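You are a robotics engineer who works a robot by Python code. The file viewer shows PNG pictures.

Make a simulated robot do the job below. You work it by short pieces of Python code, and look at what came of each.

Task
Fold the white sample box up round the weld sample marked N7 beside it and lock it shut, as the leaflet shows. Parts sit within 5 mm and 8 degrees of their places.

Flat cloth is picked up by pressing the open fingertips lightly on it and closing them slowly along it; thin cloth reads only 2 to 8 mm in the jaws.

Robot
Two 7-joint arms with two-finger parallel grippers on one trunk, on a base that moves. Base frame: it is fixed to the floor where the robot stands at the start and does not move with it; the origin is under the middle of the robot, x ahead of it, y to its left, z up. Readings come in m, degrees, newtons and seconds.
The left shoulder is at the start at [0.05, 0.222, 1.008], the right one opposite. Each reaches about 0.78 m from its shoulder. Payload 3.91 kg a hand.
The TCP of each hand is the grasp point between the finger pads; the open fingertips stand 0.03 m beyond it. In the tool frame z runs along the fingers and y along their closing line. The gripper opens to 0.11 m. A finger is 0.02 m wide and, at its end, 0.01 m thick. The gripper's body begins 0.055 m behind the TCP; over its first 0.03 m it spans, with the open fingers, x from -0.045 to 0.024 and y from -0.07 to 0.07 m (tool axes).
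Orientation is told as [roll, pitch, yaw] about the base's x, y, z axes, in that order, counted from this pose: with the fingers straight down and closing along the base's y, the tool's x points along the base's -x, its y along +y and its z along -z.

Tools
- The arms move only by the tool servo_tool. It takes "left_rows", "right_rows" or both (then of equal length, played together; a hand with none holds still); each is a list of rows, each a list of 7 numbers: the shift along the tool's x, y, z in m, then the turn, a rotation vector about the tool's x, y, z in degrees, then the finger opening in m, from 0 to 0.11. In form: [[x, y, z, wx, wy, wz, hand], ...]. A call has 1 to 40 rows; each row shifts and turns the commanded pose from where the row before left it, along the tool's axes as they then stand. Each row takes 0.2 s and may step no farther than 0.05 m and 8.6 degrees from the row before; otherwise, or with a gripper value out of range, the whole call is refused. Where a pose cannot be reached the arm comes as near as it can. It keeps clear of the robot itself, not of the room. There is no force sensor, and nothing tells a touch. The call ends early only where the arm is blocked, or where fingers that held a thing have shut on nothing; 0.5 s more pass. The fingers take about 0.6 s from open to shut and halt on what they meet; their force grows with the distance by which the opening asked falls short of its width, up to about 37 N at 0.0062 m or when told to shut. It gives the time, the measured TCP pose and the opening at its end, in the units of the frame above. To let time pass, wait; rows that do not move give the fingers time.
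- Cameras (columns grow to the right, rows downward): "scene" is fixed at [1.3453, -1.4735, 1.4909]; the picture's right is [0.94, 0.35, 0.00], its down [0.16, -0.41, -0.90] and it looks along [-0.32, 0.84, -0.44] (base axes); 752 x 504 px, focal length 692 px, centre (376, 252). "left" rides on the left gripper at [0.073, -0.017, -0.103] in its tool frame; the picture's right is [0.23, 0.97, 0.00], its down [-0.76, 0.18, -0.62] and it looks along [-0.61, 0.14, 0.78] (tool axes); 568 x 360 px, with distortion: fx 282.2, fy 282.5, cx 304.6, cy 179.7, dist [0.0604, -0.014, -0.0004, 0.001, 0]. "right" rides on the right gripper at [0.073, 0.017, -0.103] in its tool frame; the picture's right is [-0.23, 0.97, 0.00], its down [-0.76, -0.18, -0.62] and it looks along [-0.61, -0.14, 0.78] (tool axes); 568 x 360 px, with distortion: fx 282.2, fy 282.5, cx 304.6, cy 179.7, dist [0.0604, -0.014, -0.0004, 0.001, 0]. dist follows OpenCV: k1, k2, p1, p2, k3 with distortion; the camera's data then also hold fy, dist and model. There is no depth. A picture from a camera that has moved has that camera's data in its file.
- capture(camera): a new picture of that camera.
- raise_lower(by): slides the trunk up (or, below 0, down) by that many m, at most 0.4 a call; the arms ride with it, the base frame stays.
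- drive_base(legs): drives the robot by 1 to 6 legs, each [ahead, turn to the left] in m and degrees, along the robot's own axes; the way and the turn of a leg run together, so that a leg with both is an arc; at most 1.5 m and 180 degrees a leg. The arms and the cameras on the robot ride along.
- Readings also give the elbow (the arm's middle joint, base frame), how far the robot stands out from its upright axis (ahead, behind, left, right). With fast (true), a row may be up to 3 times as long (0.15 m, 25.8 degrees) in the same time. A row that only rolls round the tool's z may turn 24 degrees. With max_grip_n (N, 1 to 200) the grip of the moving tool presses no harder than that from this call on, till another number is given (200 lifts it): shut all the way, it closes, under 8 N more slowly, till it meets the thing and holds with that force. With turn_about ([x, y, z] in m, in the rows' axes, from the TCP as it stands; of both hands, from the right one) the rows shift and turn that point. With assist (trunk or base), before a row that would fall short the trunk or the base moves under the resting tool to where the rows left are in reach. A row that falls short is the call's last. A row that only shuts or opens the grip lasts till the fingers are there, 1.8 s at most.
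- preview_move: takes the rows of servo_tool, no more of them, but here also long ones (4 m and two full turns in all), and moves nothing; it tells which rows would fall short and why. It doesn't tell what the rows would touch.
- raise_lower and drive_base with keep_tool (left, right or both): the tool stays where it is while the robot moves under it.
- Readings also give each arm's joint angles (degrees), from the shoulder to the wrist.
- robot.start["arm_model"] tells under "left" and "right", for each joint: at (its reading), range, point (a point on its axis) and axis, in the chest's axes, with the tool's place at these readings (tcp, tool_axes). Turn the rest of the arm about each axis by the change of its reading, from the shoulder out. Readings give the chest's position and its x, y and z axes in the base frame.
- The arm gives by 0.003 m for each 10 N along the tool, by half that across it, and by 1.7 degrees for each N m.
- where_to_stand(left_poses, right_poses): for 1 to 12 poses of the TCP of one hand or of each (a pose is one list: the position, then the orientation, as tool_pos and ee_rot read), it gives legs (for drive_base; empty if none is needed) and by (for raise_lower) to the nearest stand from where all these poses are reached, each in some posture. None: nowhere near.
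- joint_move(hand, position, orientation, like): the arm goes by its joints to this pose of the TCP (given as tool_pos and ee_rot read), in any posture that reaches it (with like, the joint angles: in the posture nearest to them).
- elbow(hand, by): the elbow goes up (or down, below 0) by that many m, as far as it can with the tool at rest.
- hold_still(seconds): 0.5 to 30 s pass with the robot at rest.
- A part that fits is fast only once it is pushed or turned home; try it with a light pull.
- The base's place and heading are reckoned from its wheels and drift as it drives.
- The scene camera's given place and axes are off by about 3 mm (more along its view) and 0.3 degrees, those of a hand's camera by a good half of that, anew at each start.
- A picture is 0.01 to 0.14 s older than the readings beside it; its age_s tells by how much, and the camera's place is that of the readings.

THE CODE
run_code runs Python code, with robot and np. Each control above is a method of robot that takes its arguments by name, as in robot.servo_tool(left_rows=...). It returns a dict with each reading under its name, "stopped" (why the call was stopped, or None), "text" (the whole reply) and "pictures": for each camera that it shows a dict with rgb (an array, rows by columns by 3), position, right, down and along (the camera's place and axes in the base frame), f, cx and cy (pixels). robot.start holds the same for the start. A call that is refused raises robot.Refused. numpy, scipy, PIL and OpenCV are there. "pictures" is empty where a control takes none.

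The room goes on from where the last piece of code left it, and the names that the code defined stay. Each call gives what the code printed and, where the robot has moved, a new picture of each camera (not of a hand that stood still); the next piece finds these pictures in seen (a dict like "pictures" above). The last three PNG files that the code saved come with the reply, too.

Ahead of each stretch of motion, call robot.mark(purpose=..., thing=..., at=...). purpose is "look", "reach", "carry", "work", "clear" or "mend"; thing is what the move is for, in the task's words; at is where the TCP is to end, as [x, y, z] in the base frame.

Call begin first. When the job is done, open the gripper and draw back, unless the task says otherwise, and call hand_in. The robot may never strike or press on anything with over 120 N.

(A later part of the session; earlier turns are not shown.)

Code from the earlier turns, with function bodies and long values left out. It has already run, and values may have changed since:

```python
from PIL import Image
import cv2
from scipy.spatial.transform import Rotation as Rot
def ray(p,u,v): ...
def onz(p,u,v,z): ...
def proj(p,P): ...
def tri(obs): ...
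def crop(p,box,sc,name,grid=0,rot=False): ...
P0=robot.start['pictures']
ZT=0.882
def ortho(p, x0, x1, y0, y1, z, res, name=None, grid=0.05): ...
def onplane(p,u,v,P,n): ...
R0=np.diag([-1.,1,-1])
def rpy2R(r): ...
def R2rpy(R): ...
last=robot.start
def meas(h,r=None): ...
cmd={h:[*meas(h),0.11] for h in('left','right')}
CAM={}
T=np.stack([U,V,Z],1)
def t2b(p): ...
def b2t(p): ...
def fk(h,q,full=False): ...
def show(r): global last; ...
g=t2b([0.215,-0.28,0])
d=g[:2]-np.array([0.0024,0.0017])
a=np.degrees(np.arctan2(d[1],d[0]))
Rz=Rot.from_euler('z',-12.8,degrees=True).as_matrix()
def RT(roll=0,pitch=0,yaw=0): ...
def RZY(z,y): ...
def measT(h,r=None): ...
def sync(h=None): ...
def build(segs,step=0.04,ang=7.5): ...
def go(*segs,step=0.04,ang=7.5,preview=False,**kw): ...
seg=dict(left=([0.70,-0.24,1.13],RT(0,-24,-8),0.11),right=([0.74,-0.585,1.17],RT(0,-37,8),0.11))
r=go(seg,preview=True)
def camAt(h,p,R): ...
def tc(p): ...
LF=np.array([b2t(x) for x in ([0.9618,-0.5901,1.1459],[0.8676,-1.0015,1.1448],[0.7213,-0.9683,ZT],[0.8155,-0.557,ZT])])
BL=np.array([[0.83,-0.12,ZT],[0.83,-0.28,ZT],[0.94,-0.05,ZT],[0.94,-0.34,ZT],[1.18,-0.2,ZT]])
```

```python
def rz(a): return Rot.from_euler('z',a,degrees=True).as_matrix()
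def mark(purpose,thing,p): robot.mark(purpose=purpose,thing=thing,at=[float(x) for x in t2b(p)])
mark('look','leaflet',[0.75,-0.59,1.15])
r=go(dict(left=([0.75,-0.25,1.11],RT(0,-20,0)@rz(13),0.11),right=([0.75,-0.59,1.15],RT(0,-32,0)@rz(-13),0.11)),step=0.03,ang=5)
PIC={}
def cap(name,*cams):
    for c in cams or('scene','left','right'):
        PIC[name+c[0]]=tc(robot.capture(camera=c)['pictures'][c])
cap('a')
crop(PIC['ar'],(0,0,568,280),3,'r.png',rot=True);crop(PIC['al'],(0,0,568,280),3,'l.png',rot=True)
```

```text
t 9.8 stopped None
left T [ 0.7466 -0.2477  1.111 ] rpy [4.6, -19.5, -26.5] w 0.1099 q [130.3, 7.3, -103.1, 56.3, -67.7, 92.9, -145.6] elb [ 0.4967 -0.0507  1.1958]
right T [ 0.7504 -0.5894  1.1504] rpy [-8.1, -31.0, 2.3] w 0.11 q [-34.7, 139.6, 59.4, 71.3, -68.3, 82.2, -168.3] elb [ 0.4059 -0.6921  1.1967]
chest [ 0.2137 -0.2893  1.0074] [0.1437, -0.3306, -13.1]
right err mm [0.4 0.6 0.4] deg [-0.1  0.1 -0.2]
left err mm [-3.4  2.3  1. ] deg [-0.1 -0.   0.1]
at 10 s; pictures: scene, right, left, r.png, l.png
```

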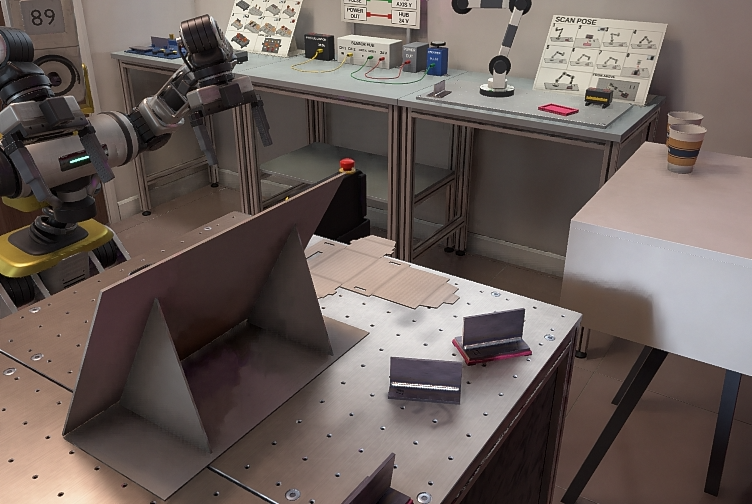

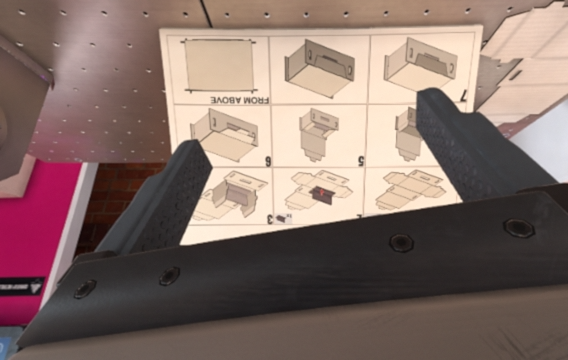

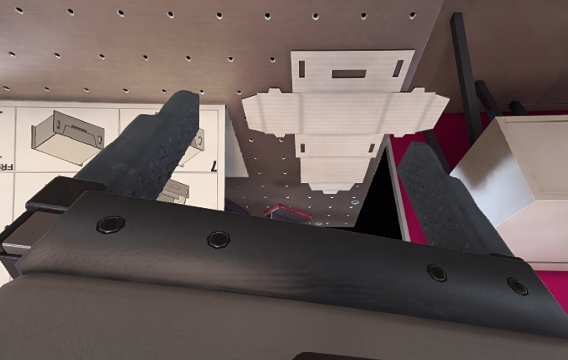

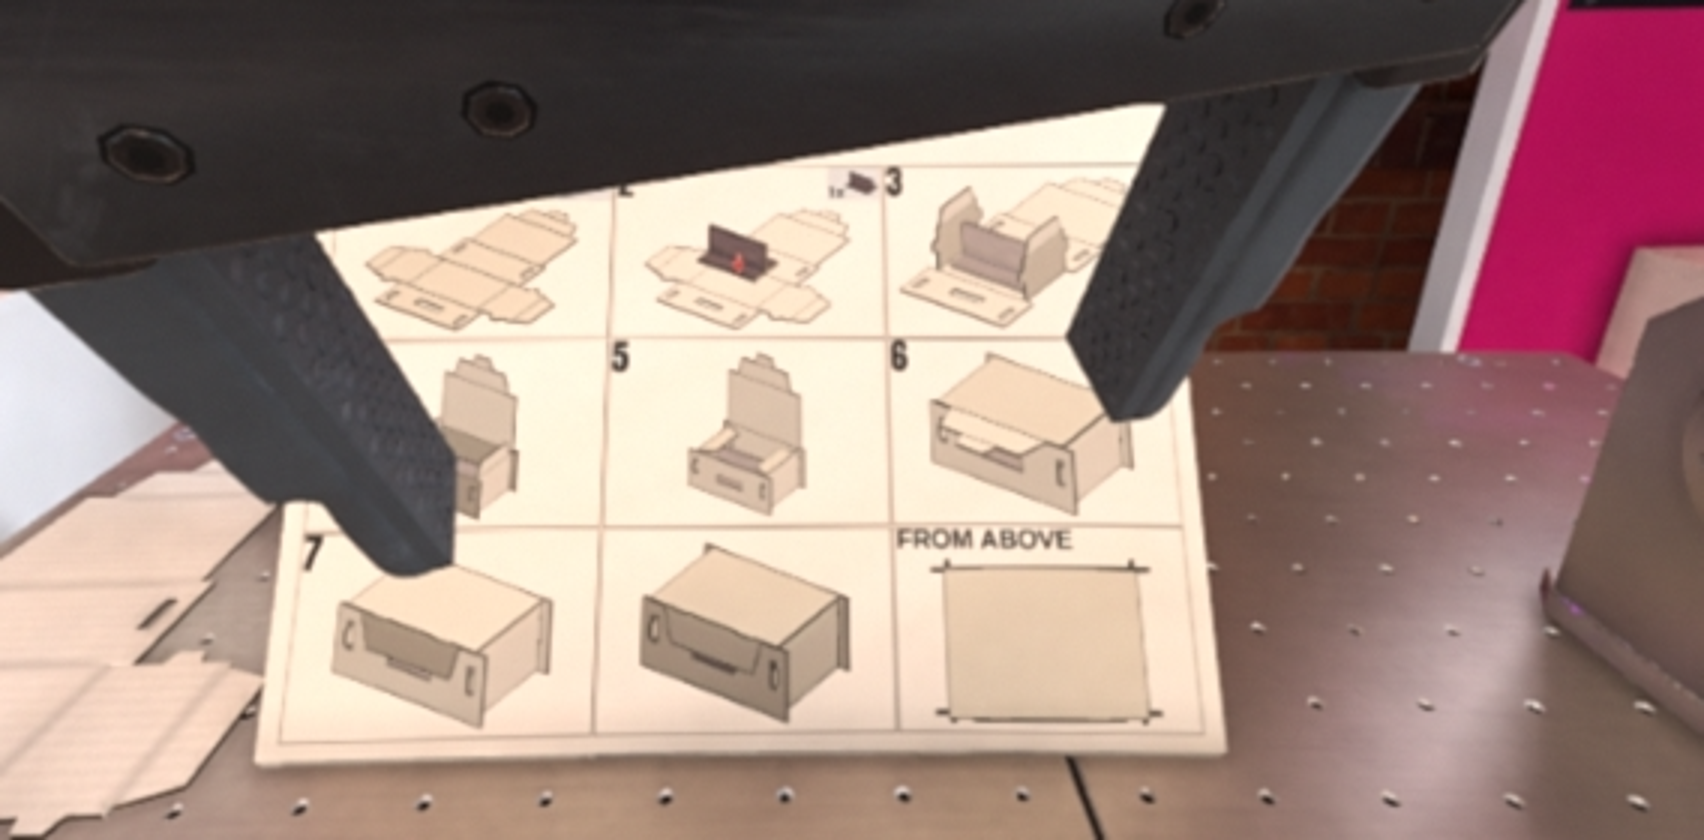

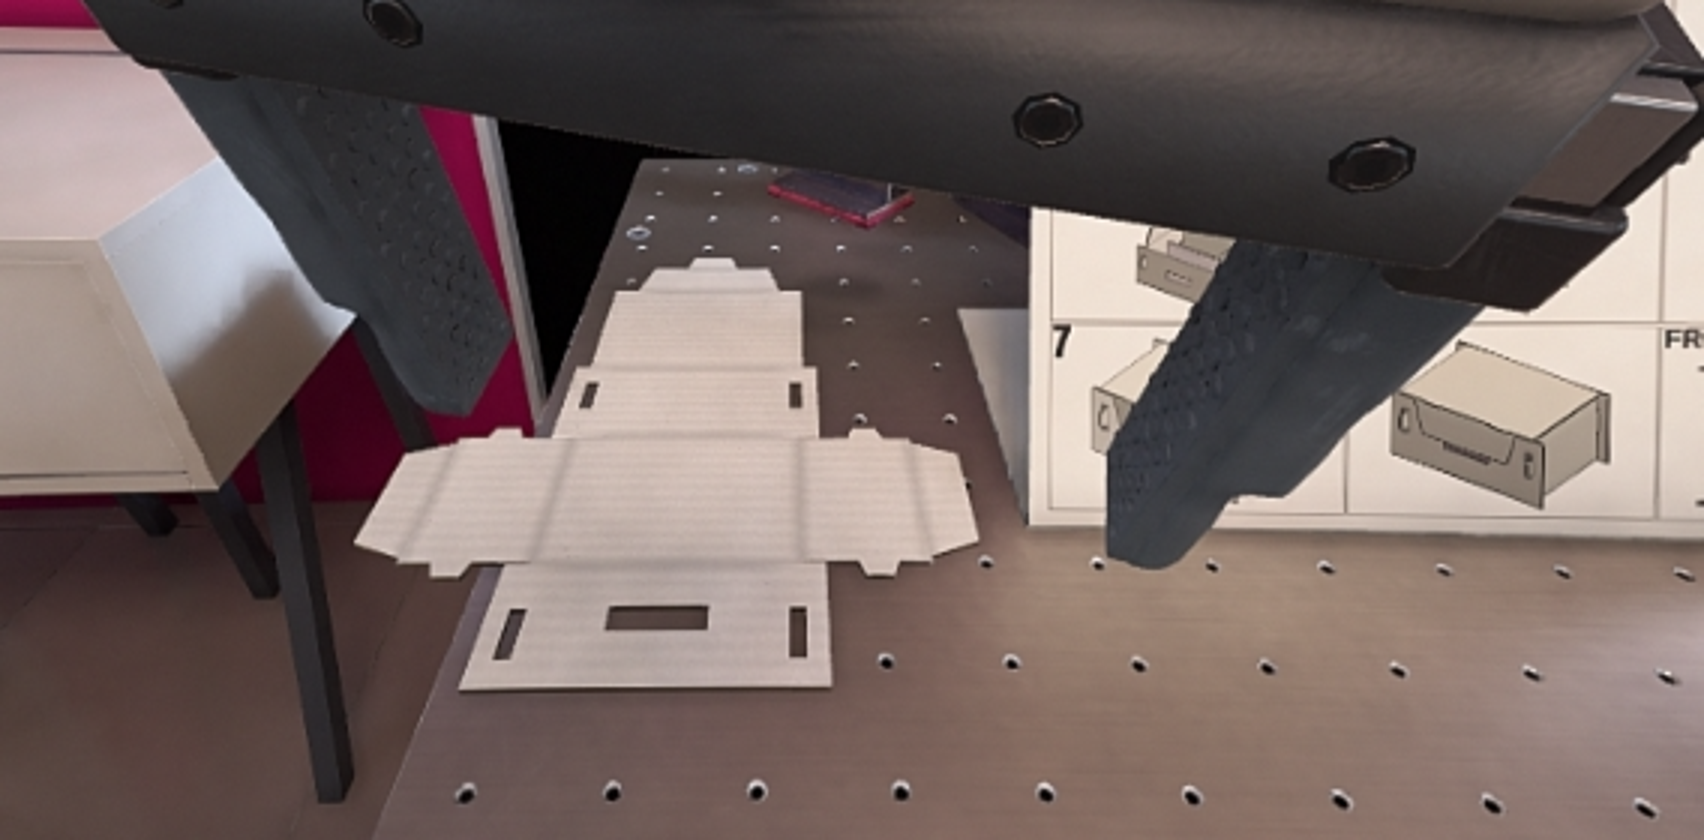

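```python
St=PIC['as'];Lt=PIC['al'];Rt=PIC['ar']
for o in ([(St,571,221),(Lt,534,200.3)],[(St,562,307),(Lt,494.6,116.6)],[(St,568,502),(Lt,457,13.3)],[(St,581,313),(Lt,354,226.5)],[(St,496,294),(Lt,355,202)]): print(tri(o))
print('floor',onz(Lt,457,13.3,0),onz(Lt,480,81,0),onz(Lt,515,102,0),onz(Lt,440,113,0),onz(Lt,560,106,0))
crop(St,(380,295,540,415),9,'s.png')
ortho(Lt,0.75,1.25,-0.45,0.05,ZT+0.002,0.0004,'o.png')
```

```text
(array([1.2226, 0.269 , 0.8762]), [0.0027, 0.0027])
(array([1.2214, 0.2748, 0.6371]), [0.0124, 0.0124])
(array([ 1.2938,  0.3721, -0.0159]), [0.0037, 0.0037])
(array([ 1.373 , -0.1101,  0.8814]), [0.0023, 0.0023])
(array([ 1.226 , -0.1299,  0.8812]), [0.0022, 0.0022])
floor [1.2879 0.3675 0.    ] [1.6191 0.6359 0.    ] [1.7616 0.8947 0.    ] [1.8368 0.5305 0.    ] [1.7954 1.1512 0.    ]
at 10 s; pictures: s.png, o.png
```

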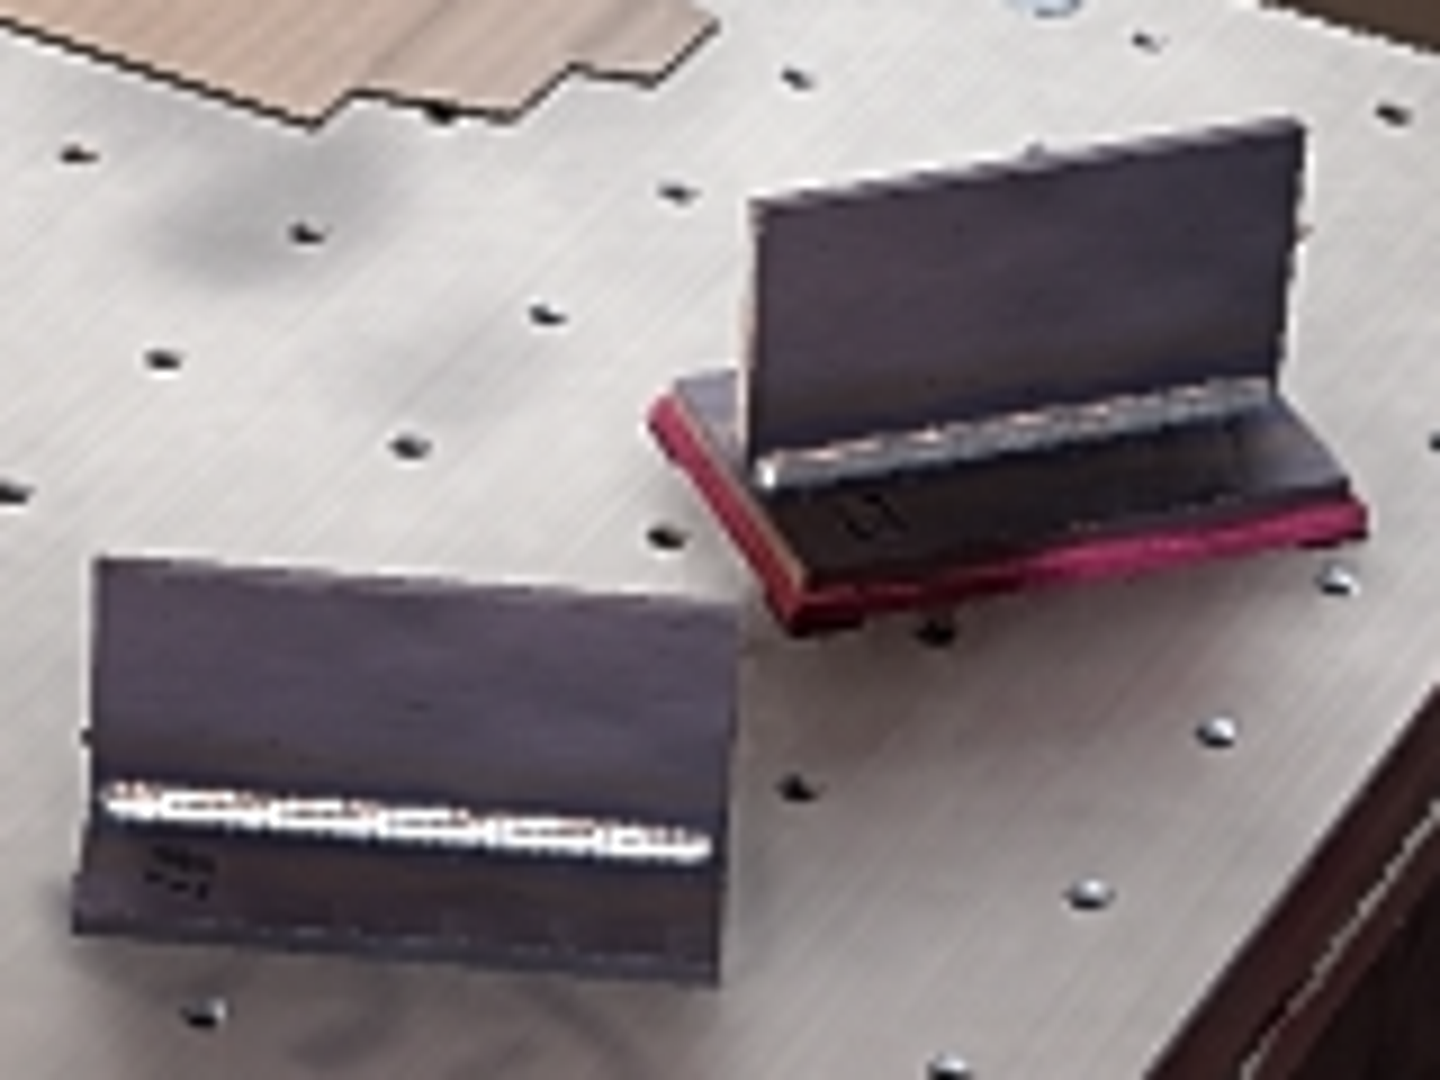

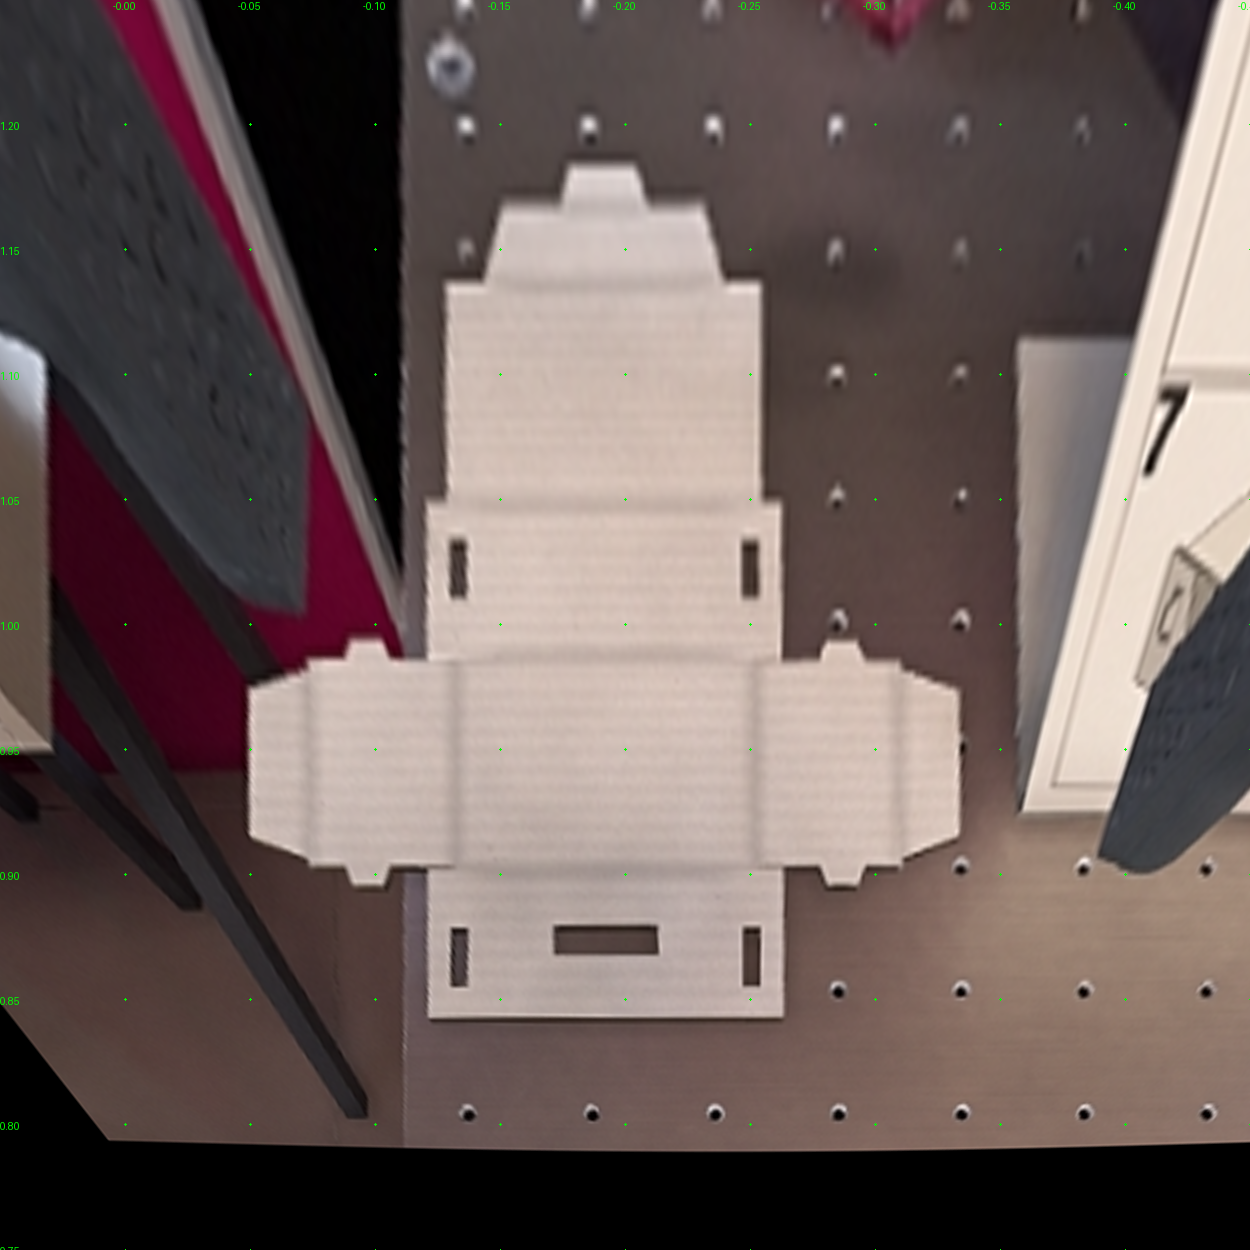

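```python
def lf(a,b): # a: 0 left..1 right, b: 0 top..1 bottom
    return LF[0]+(LF[1]-LF[0])*a+(LF[3]-LF[0])*b
pl,Rl=[0.835,-0.45,1.12],RT(0,-40,-4)@rz(13)
pr,Rr_=[0.85,-0.69,1.11],RT(0,-38,0)@rz(-13)
for b in(0,0.15,0.42,0.69,0.96): print(b,proj(camAt('left',pl,Rl),[lf(a,b) for a in(0,0.35,0.66)]).round().tolist(),proj(camAt('right',pr,Rr_),[lf(a,b) for a in(0.35,0.66,1)]).round().tolist())
r=go(dict(left=(pl,Rl),right=(pr,Rr_)),preview=True)
```

```text
0 [[389.0, 233.0], [269.0, 232.0], [167.0, 232.0]] [[462.0, 249.0], [347.0, 248.0], [223.0, 248.0]]
0.15 [[391.0, 198.0], [266.0, 198.0], [160.0, 199.0]] [[468.0, 212.0], [348.0, 211.0], [220.0, 211.0]]
0.42 [[396.0, 127.0], [261.0, 130.0], [146.0, 131.0]] [[480.0, 138.0], [351.0, 138.0], [213.0, 138.0]]
0.69 [[403.0, 41.0], [254.0, 48.0], [128.0, 51.0]] [[497.0, 49.0], [356.0, 51.0], [205.0, 51.0]]
0.96 [[412.0, -65.0], [245.0, -54.0], [105.0, -48.0]] [[518.0, -60.0], [361.0, -56.0], [193.0, -56.0]]
6 left hand would fall short: row 4, 5, 6 (row 4: the arm would meet the robot's body; short by 0.03 m and 3.0 degrees; no clear posture reaches the last pose from here; it does with the base 0.1 m ahead and 0.0 to the left and the trunk moved by 0.15; with assist the robot looks for a place from which the rows are in reach)
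right hand would fall short: row 3, 4, 5, 6 (row 3: joint 7 at its end (1 is at the shoulder); short by 0.024 m and 1.0 degrees; another posture of the arm reaches the last pose; with assist the robot looks for a place from which the rows are in reach)
at 10 s; pictures: scene
```

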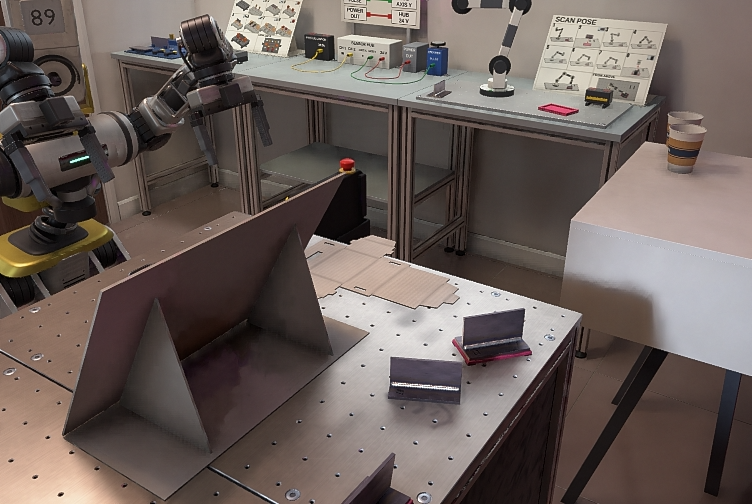

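```python
pl,Rl=[0.86,-0.335,1.13],RT(0,-46,-28)@rz(13)
pr,Rr_=[0.85,-0.665,1.125],RT(0,-42,-8)@rz(5)
for b in(0,0.15,0.42,0.69,0.96): print(b,proj(camAt('left',pl,Rl),[lf(a,b) for a in(0,0.35,0.66)]).round().tolist(),proj(camAt('right',pr,Rr_),[lf(a,b) for a in(0.35,0.66,1)]).round().tolist())
print(proj(camAt('left',pl,Rl),[[1.27,-0.44,0.9],[1.29,-0.3,0.9]]),camAt('left',pl,Rl)['position'])
r=go(dict(left=(pl,Rl),right=(pr,Rr_)),preview=True)
```

```text
0 [[368.0, 205.0], [263.0, 204.0], [195.0, 204.0]] [[543.0, 175.0], [398.0, 206.0], [284.0, 231.0]]
0.15 [[362.0, 168.0], [253.0, 174.0], [184.0, 178.0]] [[537.0, 130.0], [387.0, 170.0], [270.0, 201.0]]
0.42 [[349.0, 90.0], [233.0, 113.0], [162.0, 126.0]] [[525.0, 34.0], [364.0, 95.0], [242.0, 139.0]]
0.69 [[333.0, -8.0], [209.0, 38.0], [135.0, 64.0]] [[513.0, -87.0], [338.0, 3.0], [208.0, 67.0]]
0.96 [[313.0, -139.0], [178.0, -55.0], [102.0, -10.0]] [[495.0, -240.0], [304.0, -113.0], [167.0, -22.0]]
[[354.8165  79.6097]
 [435.0778  66.74  ]] [ 0.7478 -0.2753  1.1479]
6 left hand would fall short: row 6 (row 6: joint 7 at its end (1 is at the shoulder); short by 0.022 m and 6.0 degrees; another posture of the arm reaches the last pose; with assist the robot looks for a place from which the rows are in reach)
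at 10 s; pictures: scene
```

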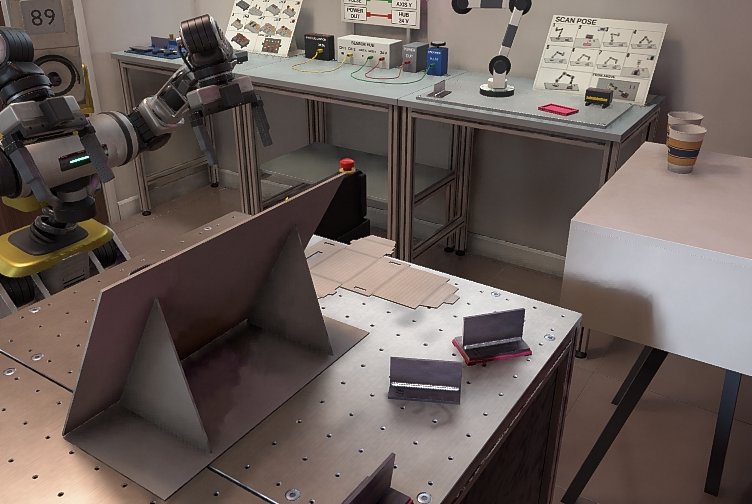

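```python
pl,Rl=[0.855,-0.335,1.13],RT(0,-45,-36)@rz(-5)
pr,Rr_=[0.85,-0.665,1.12],RT(0,-36,-6)@rz(5)
r=go(dict(left=(pl,Rl),right=(pr,Rr_)),preview=True)
if 'every row' in r['text']:
    mark('look','leaflet',pl)
    r=go(dict(left=(pl,Rl),right=(pr,Rr_)),step=0.03,ang=5)
    cap('b')
    crop(PIC['br'],(0,0,568,280),3,'r.png',rot=True);crop(PIC['bl'],(0,0,568,280),3,'l.png',rot=True)
```

```text
5 every row is in reach
t 12.0 stopped None
left T [ 0.8527 -0.335   1.13  ] rpy [-5.1, -44.8, -41.8] w 0.1099 q [114.0, -4.8, -75.1, 30.0, -90.1, 71.8, -172.7] elb [ 0.5319 -0.1114  1.1294]
right T [ 0.8506 -0.6661  1.1204] rpy [4.0, -36.0, -24.9] w 0.11 q [-55.1, 146.6, 72.7, 39.6, -79.8, 78.3, -164.6] elb [ 0.4773 -0.6612  1.1504]
chest [ 0.2133 -0.2887  1.0088] [0.1437, -0.3306, -13.1]
right err mm [ 0.6 -1.1  0.4] deg [ 0.3 -0.2  0.3]
left err mm [-2.3 -0.   0. ] deg [-0.1  0.  -0.1]
at 12 s; pictures: scene, right, left, r.png, l.png
```

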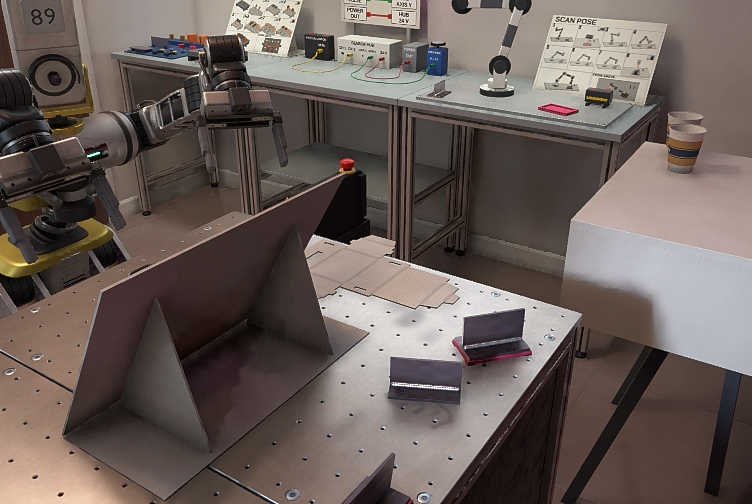

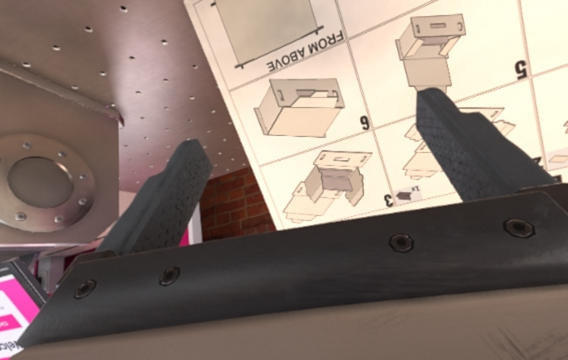

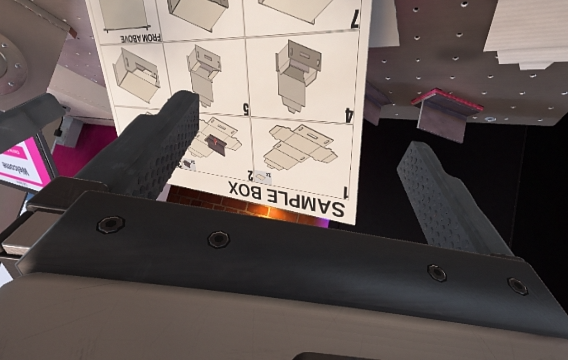

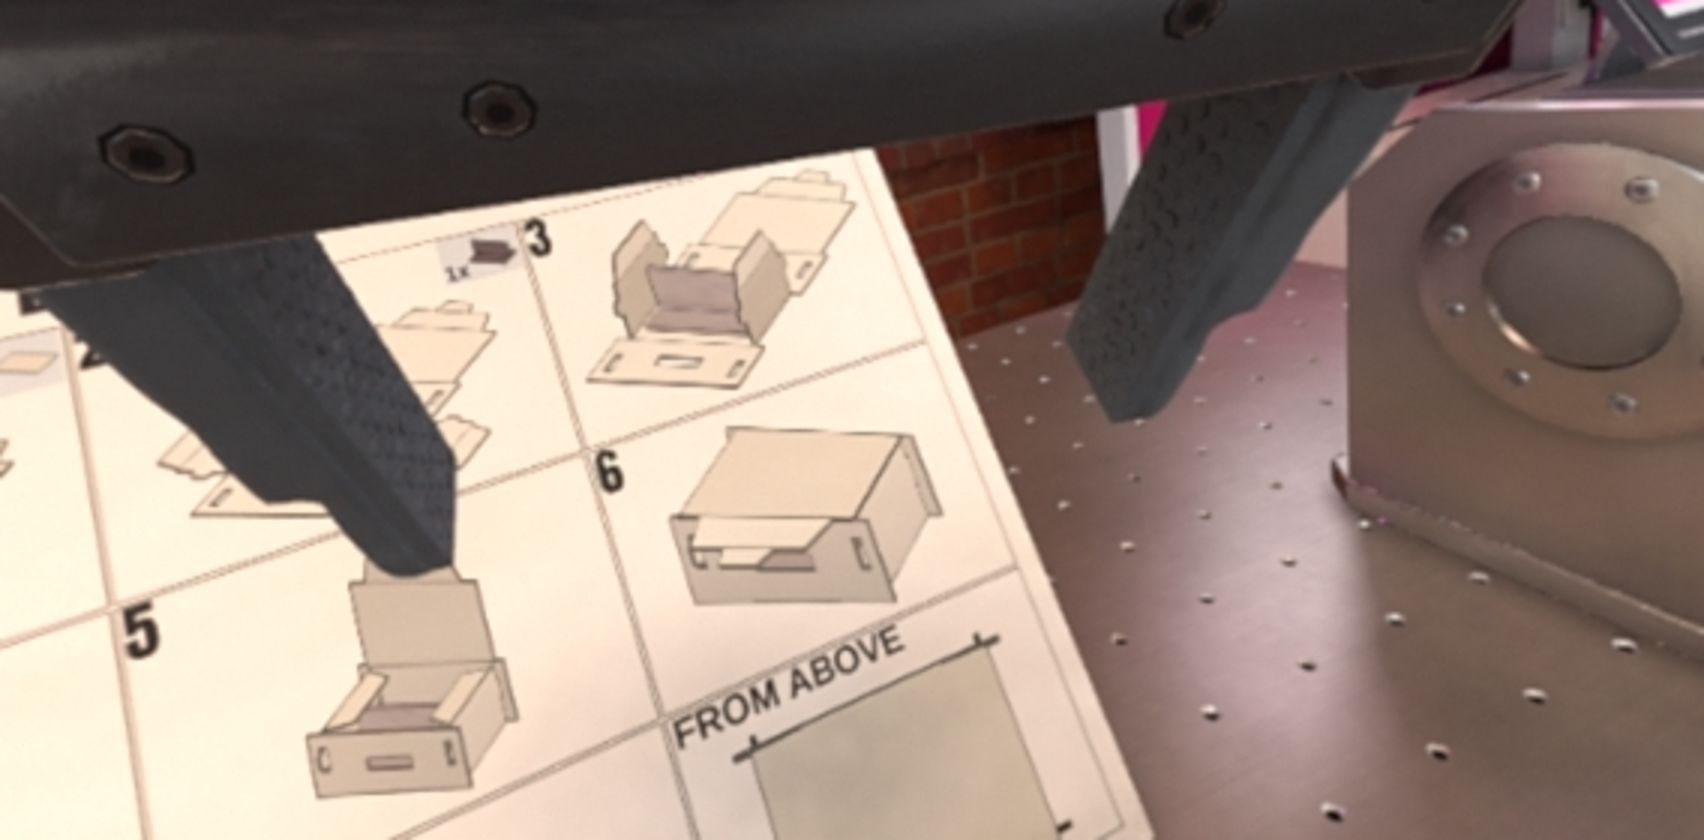

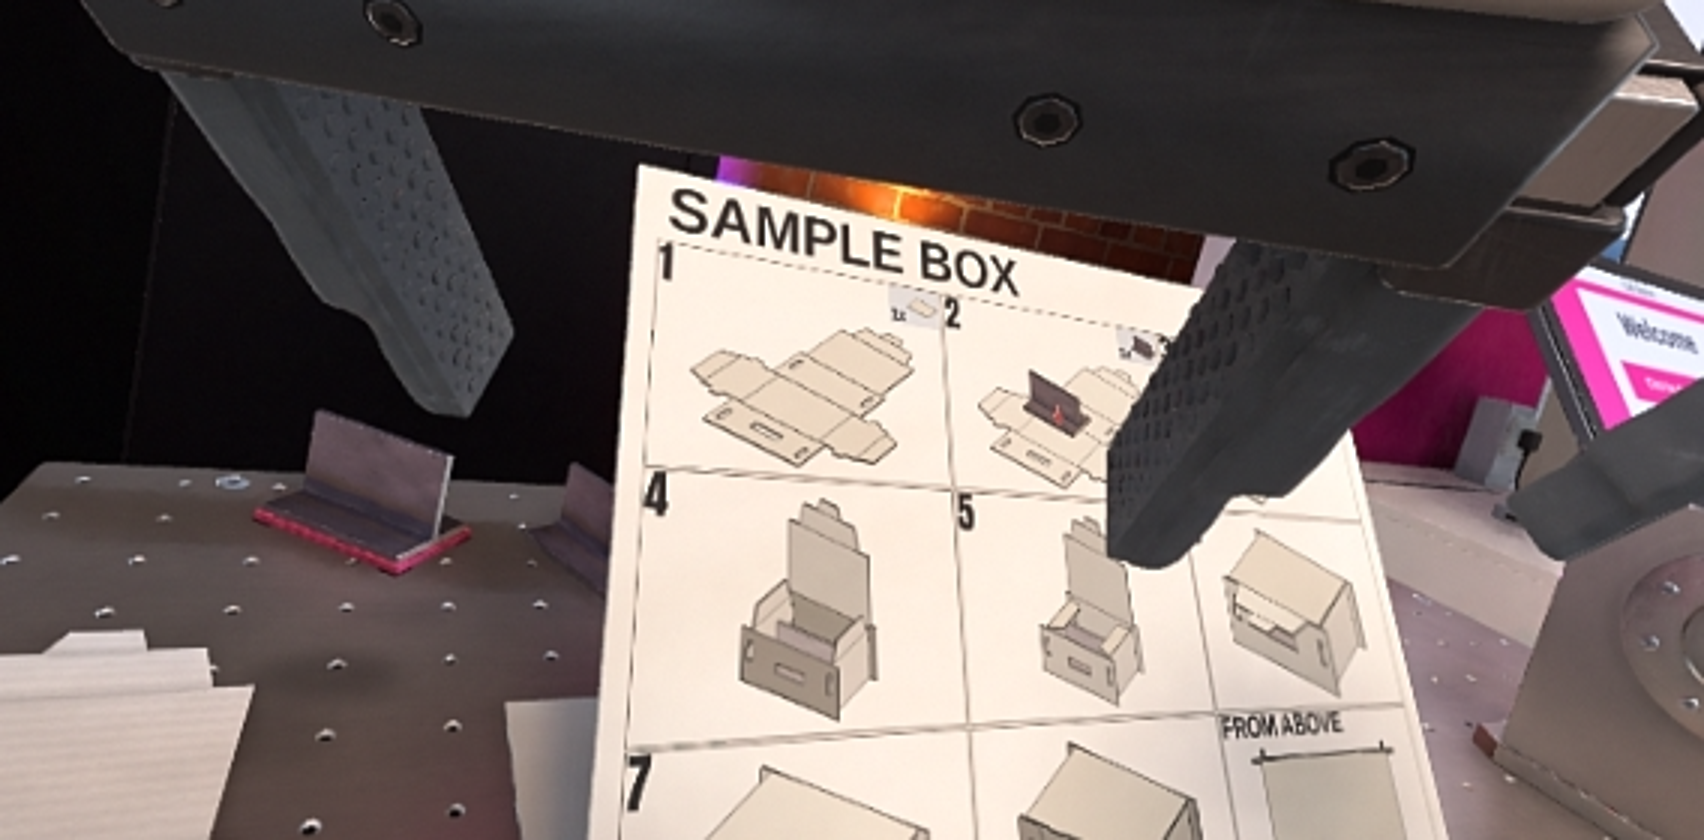

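```python
def rect(p,O,A,B,w,h):
    a,b=np.meshgrid(np.linspace(0,1,w),np.linspace(0,1,h))
    P=np.array(O)+a[...,None]*np.array(A)+b[...,None]*np.array(B)
    uv=proj(p,P.reshape(-1,3)).reshape(h,w,2).astype(np.float32)
    return cv2.remap(p['rgb'],uv[...,0],uv[...,1],cv2.INTER_LANCZOS4)
def avg(c,n=6):
    ps=[robot.capture(camera=c)['pictures'][c] for i in range(n)]
    p=tc(ps[0]);p['rgb']=np.mean([q['rgb'] for q in ps],0).astype(np.uint8);return p
PIC['bl']=avg('left');PIC['br']=avg('right');PIC['bs']=avg('scene',10)
def panel(p,i,j):
    a0=0.02+0.32*j;b0=0.13+0.275*i
    return rect(p,lf(a0,b0),lf(a0+0.33,b0)-lf(a0,b0),lf(a0,b0+0.3)-lf(a0,b0),600,400)
im=np.vstack([np.hstack([panel(PIC['bl'],0,0),panel(PIC['ar'],0,1),panel(PIC['br'],0,2)]),np.hstack([panel(PIC['bl'],1,0),panel(PIC['br'],1,1),panel(PIC['br'],1,2)]),np.hstack([panel(PIC['ar'],2,0),panel(PIC['al'],2,1),panel(PIC['ar'],2,2)])])
Image.fromarray(im).save('leaf.png')
ortho(PIC['bs'],1.18,1.38,-0.55,-0.25,ZT+0.008,0.0002,'o.png')
```

```text
at 12 s; pictures: leaf.png, o.png
```

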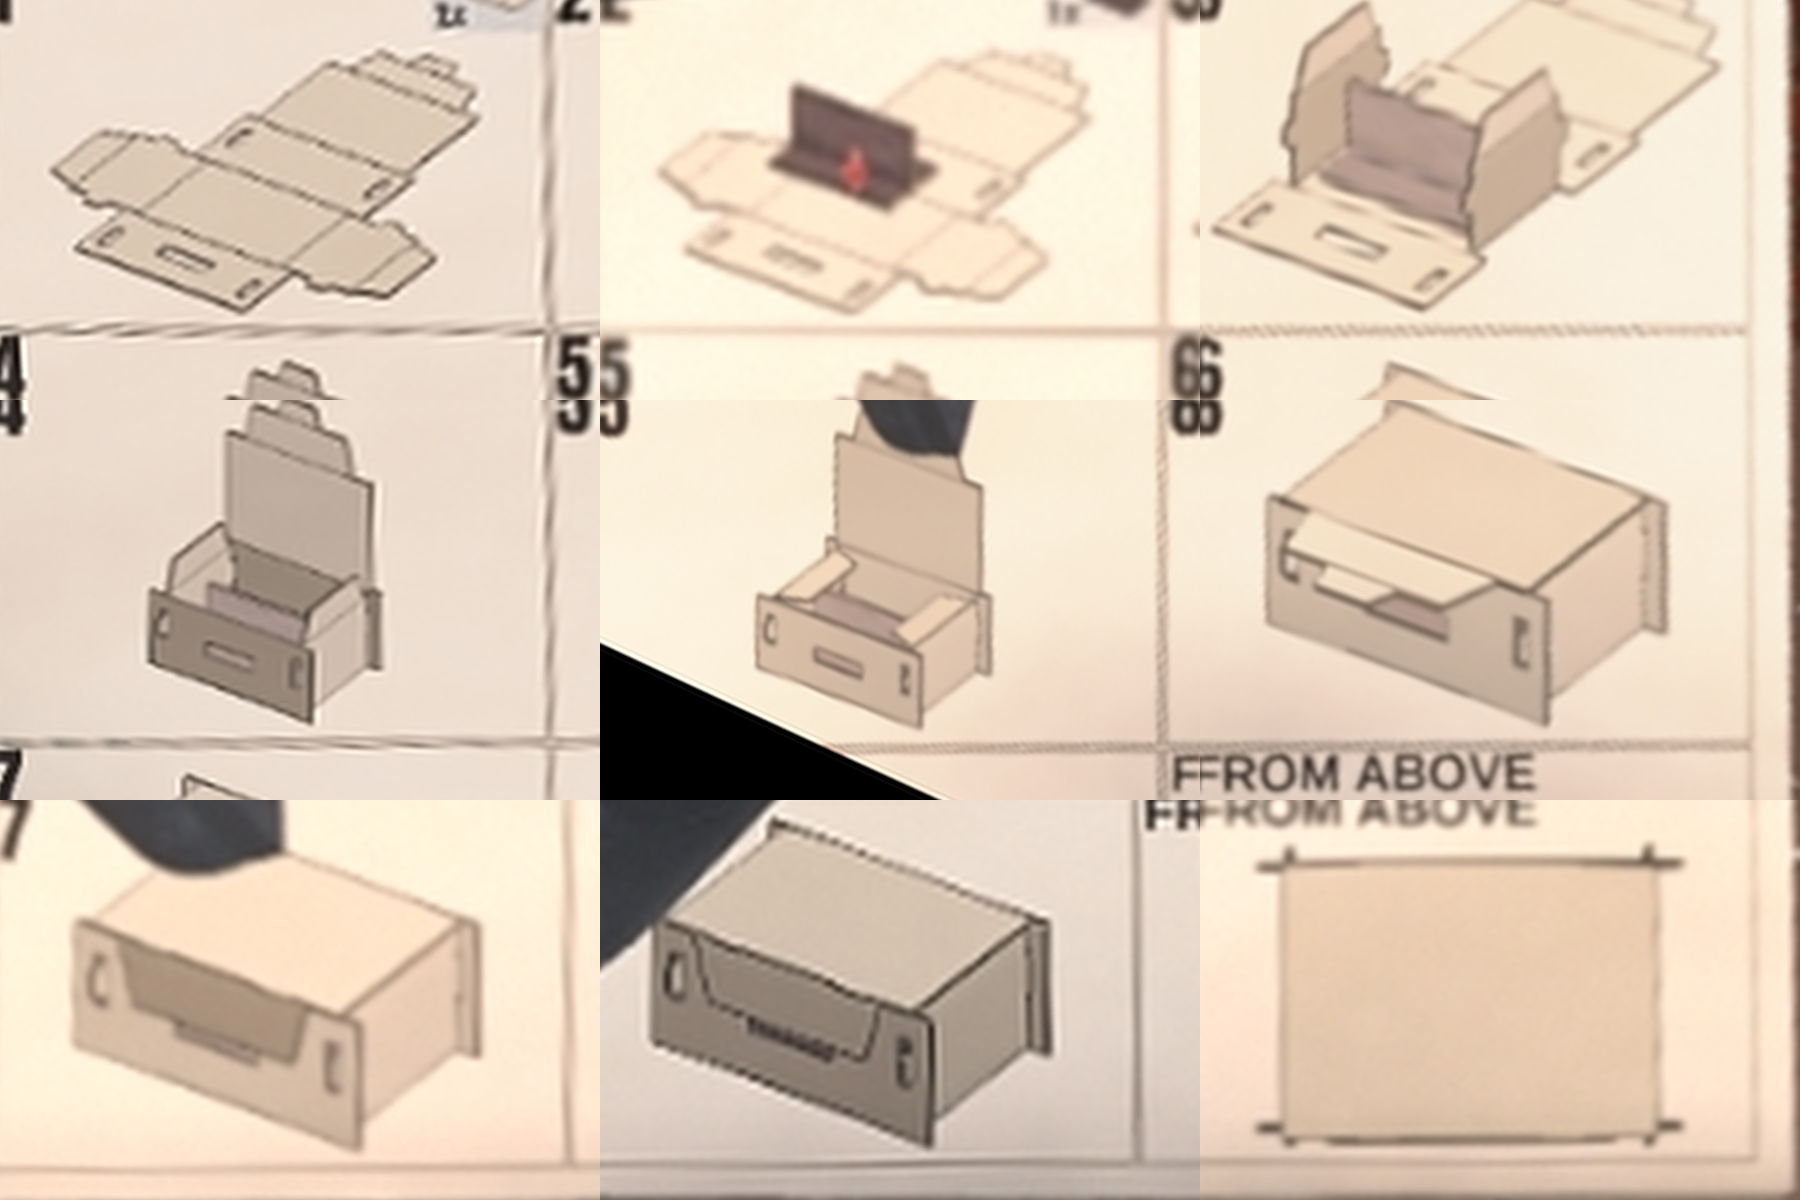

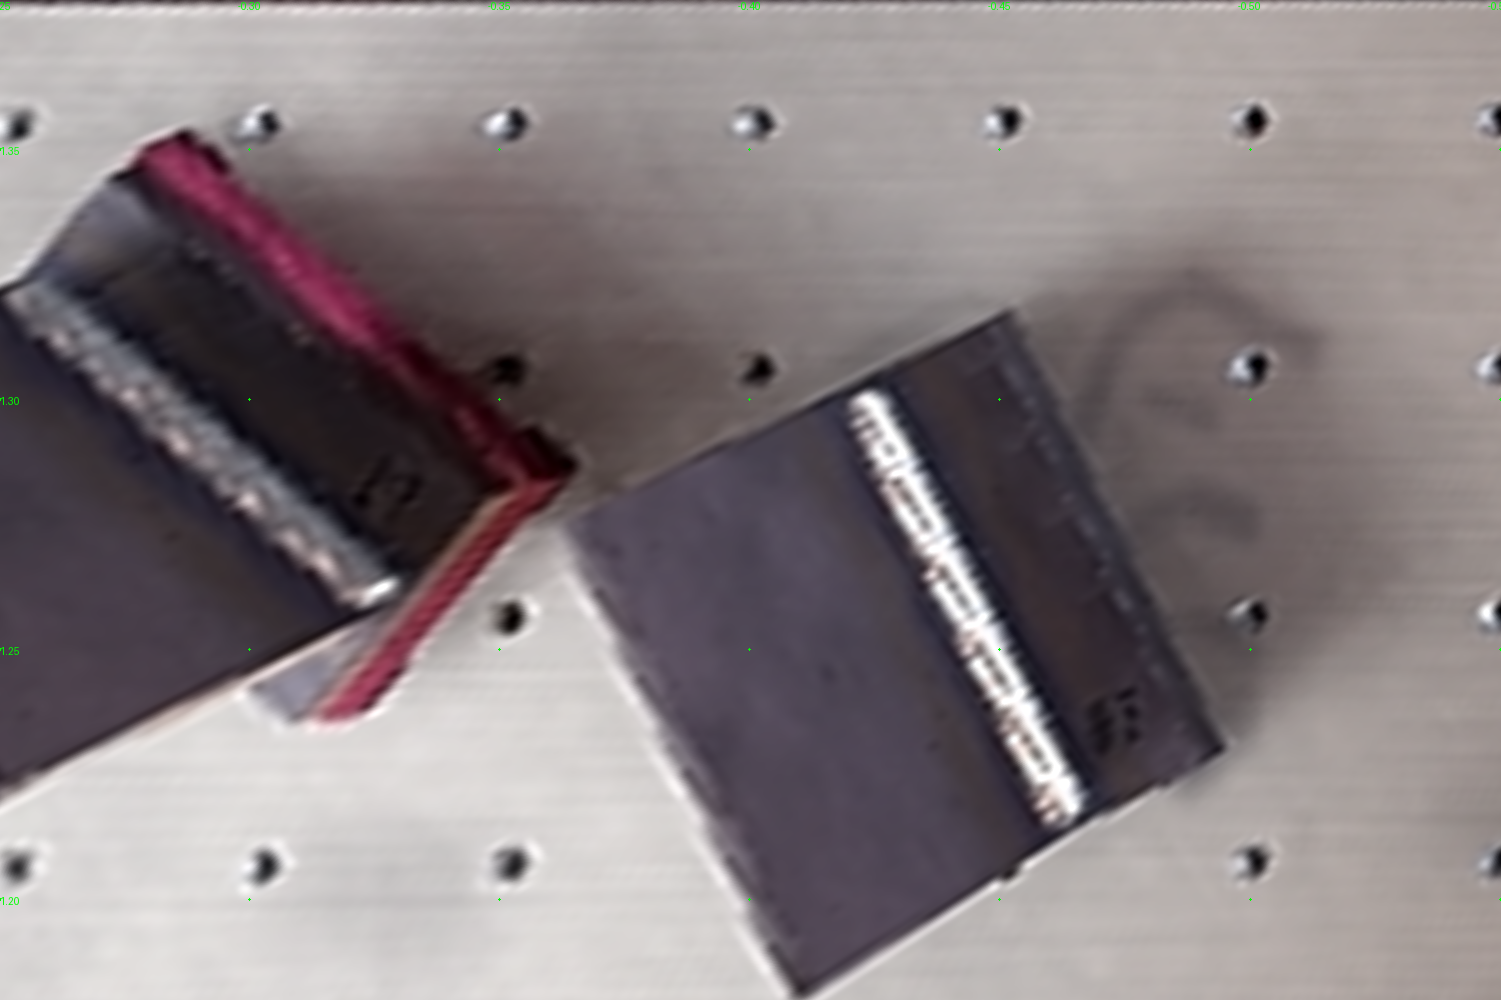

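```python
def sub(p,a0,a1,b0,b1,w=800,h=600):
    x=rect(p,lf(a0,b0),lf(a1,b0)-lf(a0,b0),lf(a0,b1)-lf(a0,b0),w,h).astype(float)
    return x
def st(x,lo,hi): return np.clip((x-lo)/(hi-lo)*255,0,255).astype(np.uint8)
im=np.vstack([np.hstack([st(sub(PIC['br'],0.70,0.84,0.17,0.33),110,220),st(sub(PIC['ar'],0.70,0.84,0.17,0.33),110,230)]),np.hstack([st(sub(PIC['ar'],0.41,0.55,0.16,0.32),60,170),st(sub(PIC['bl'],0.41,0.55,0.16,0.32),30,130)])])
Image.fromarray(im).save('leaf.png')
x=PIC['bs']['rgb'][384:400,390:412].astype(float)
Image.fromarray(st(x,20,90)).resize((880,640),Image.NEAREST).save('m.png')
```

```text
at 12 s; pictures: leaf.png, m.png
```

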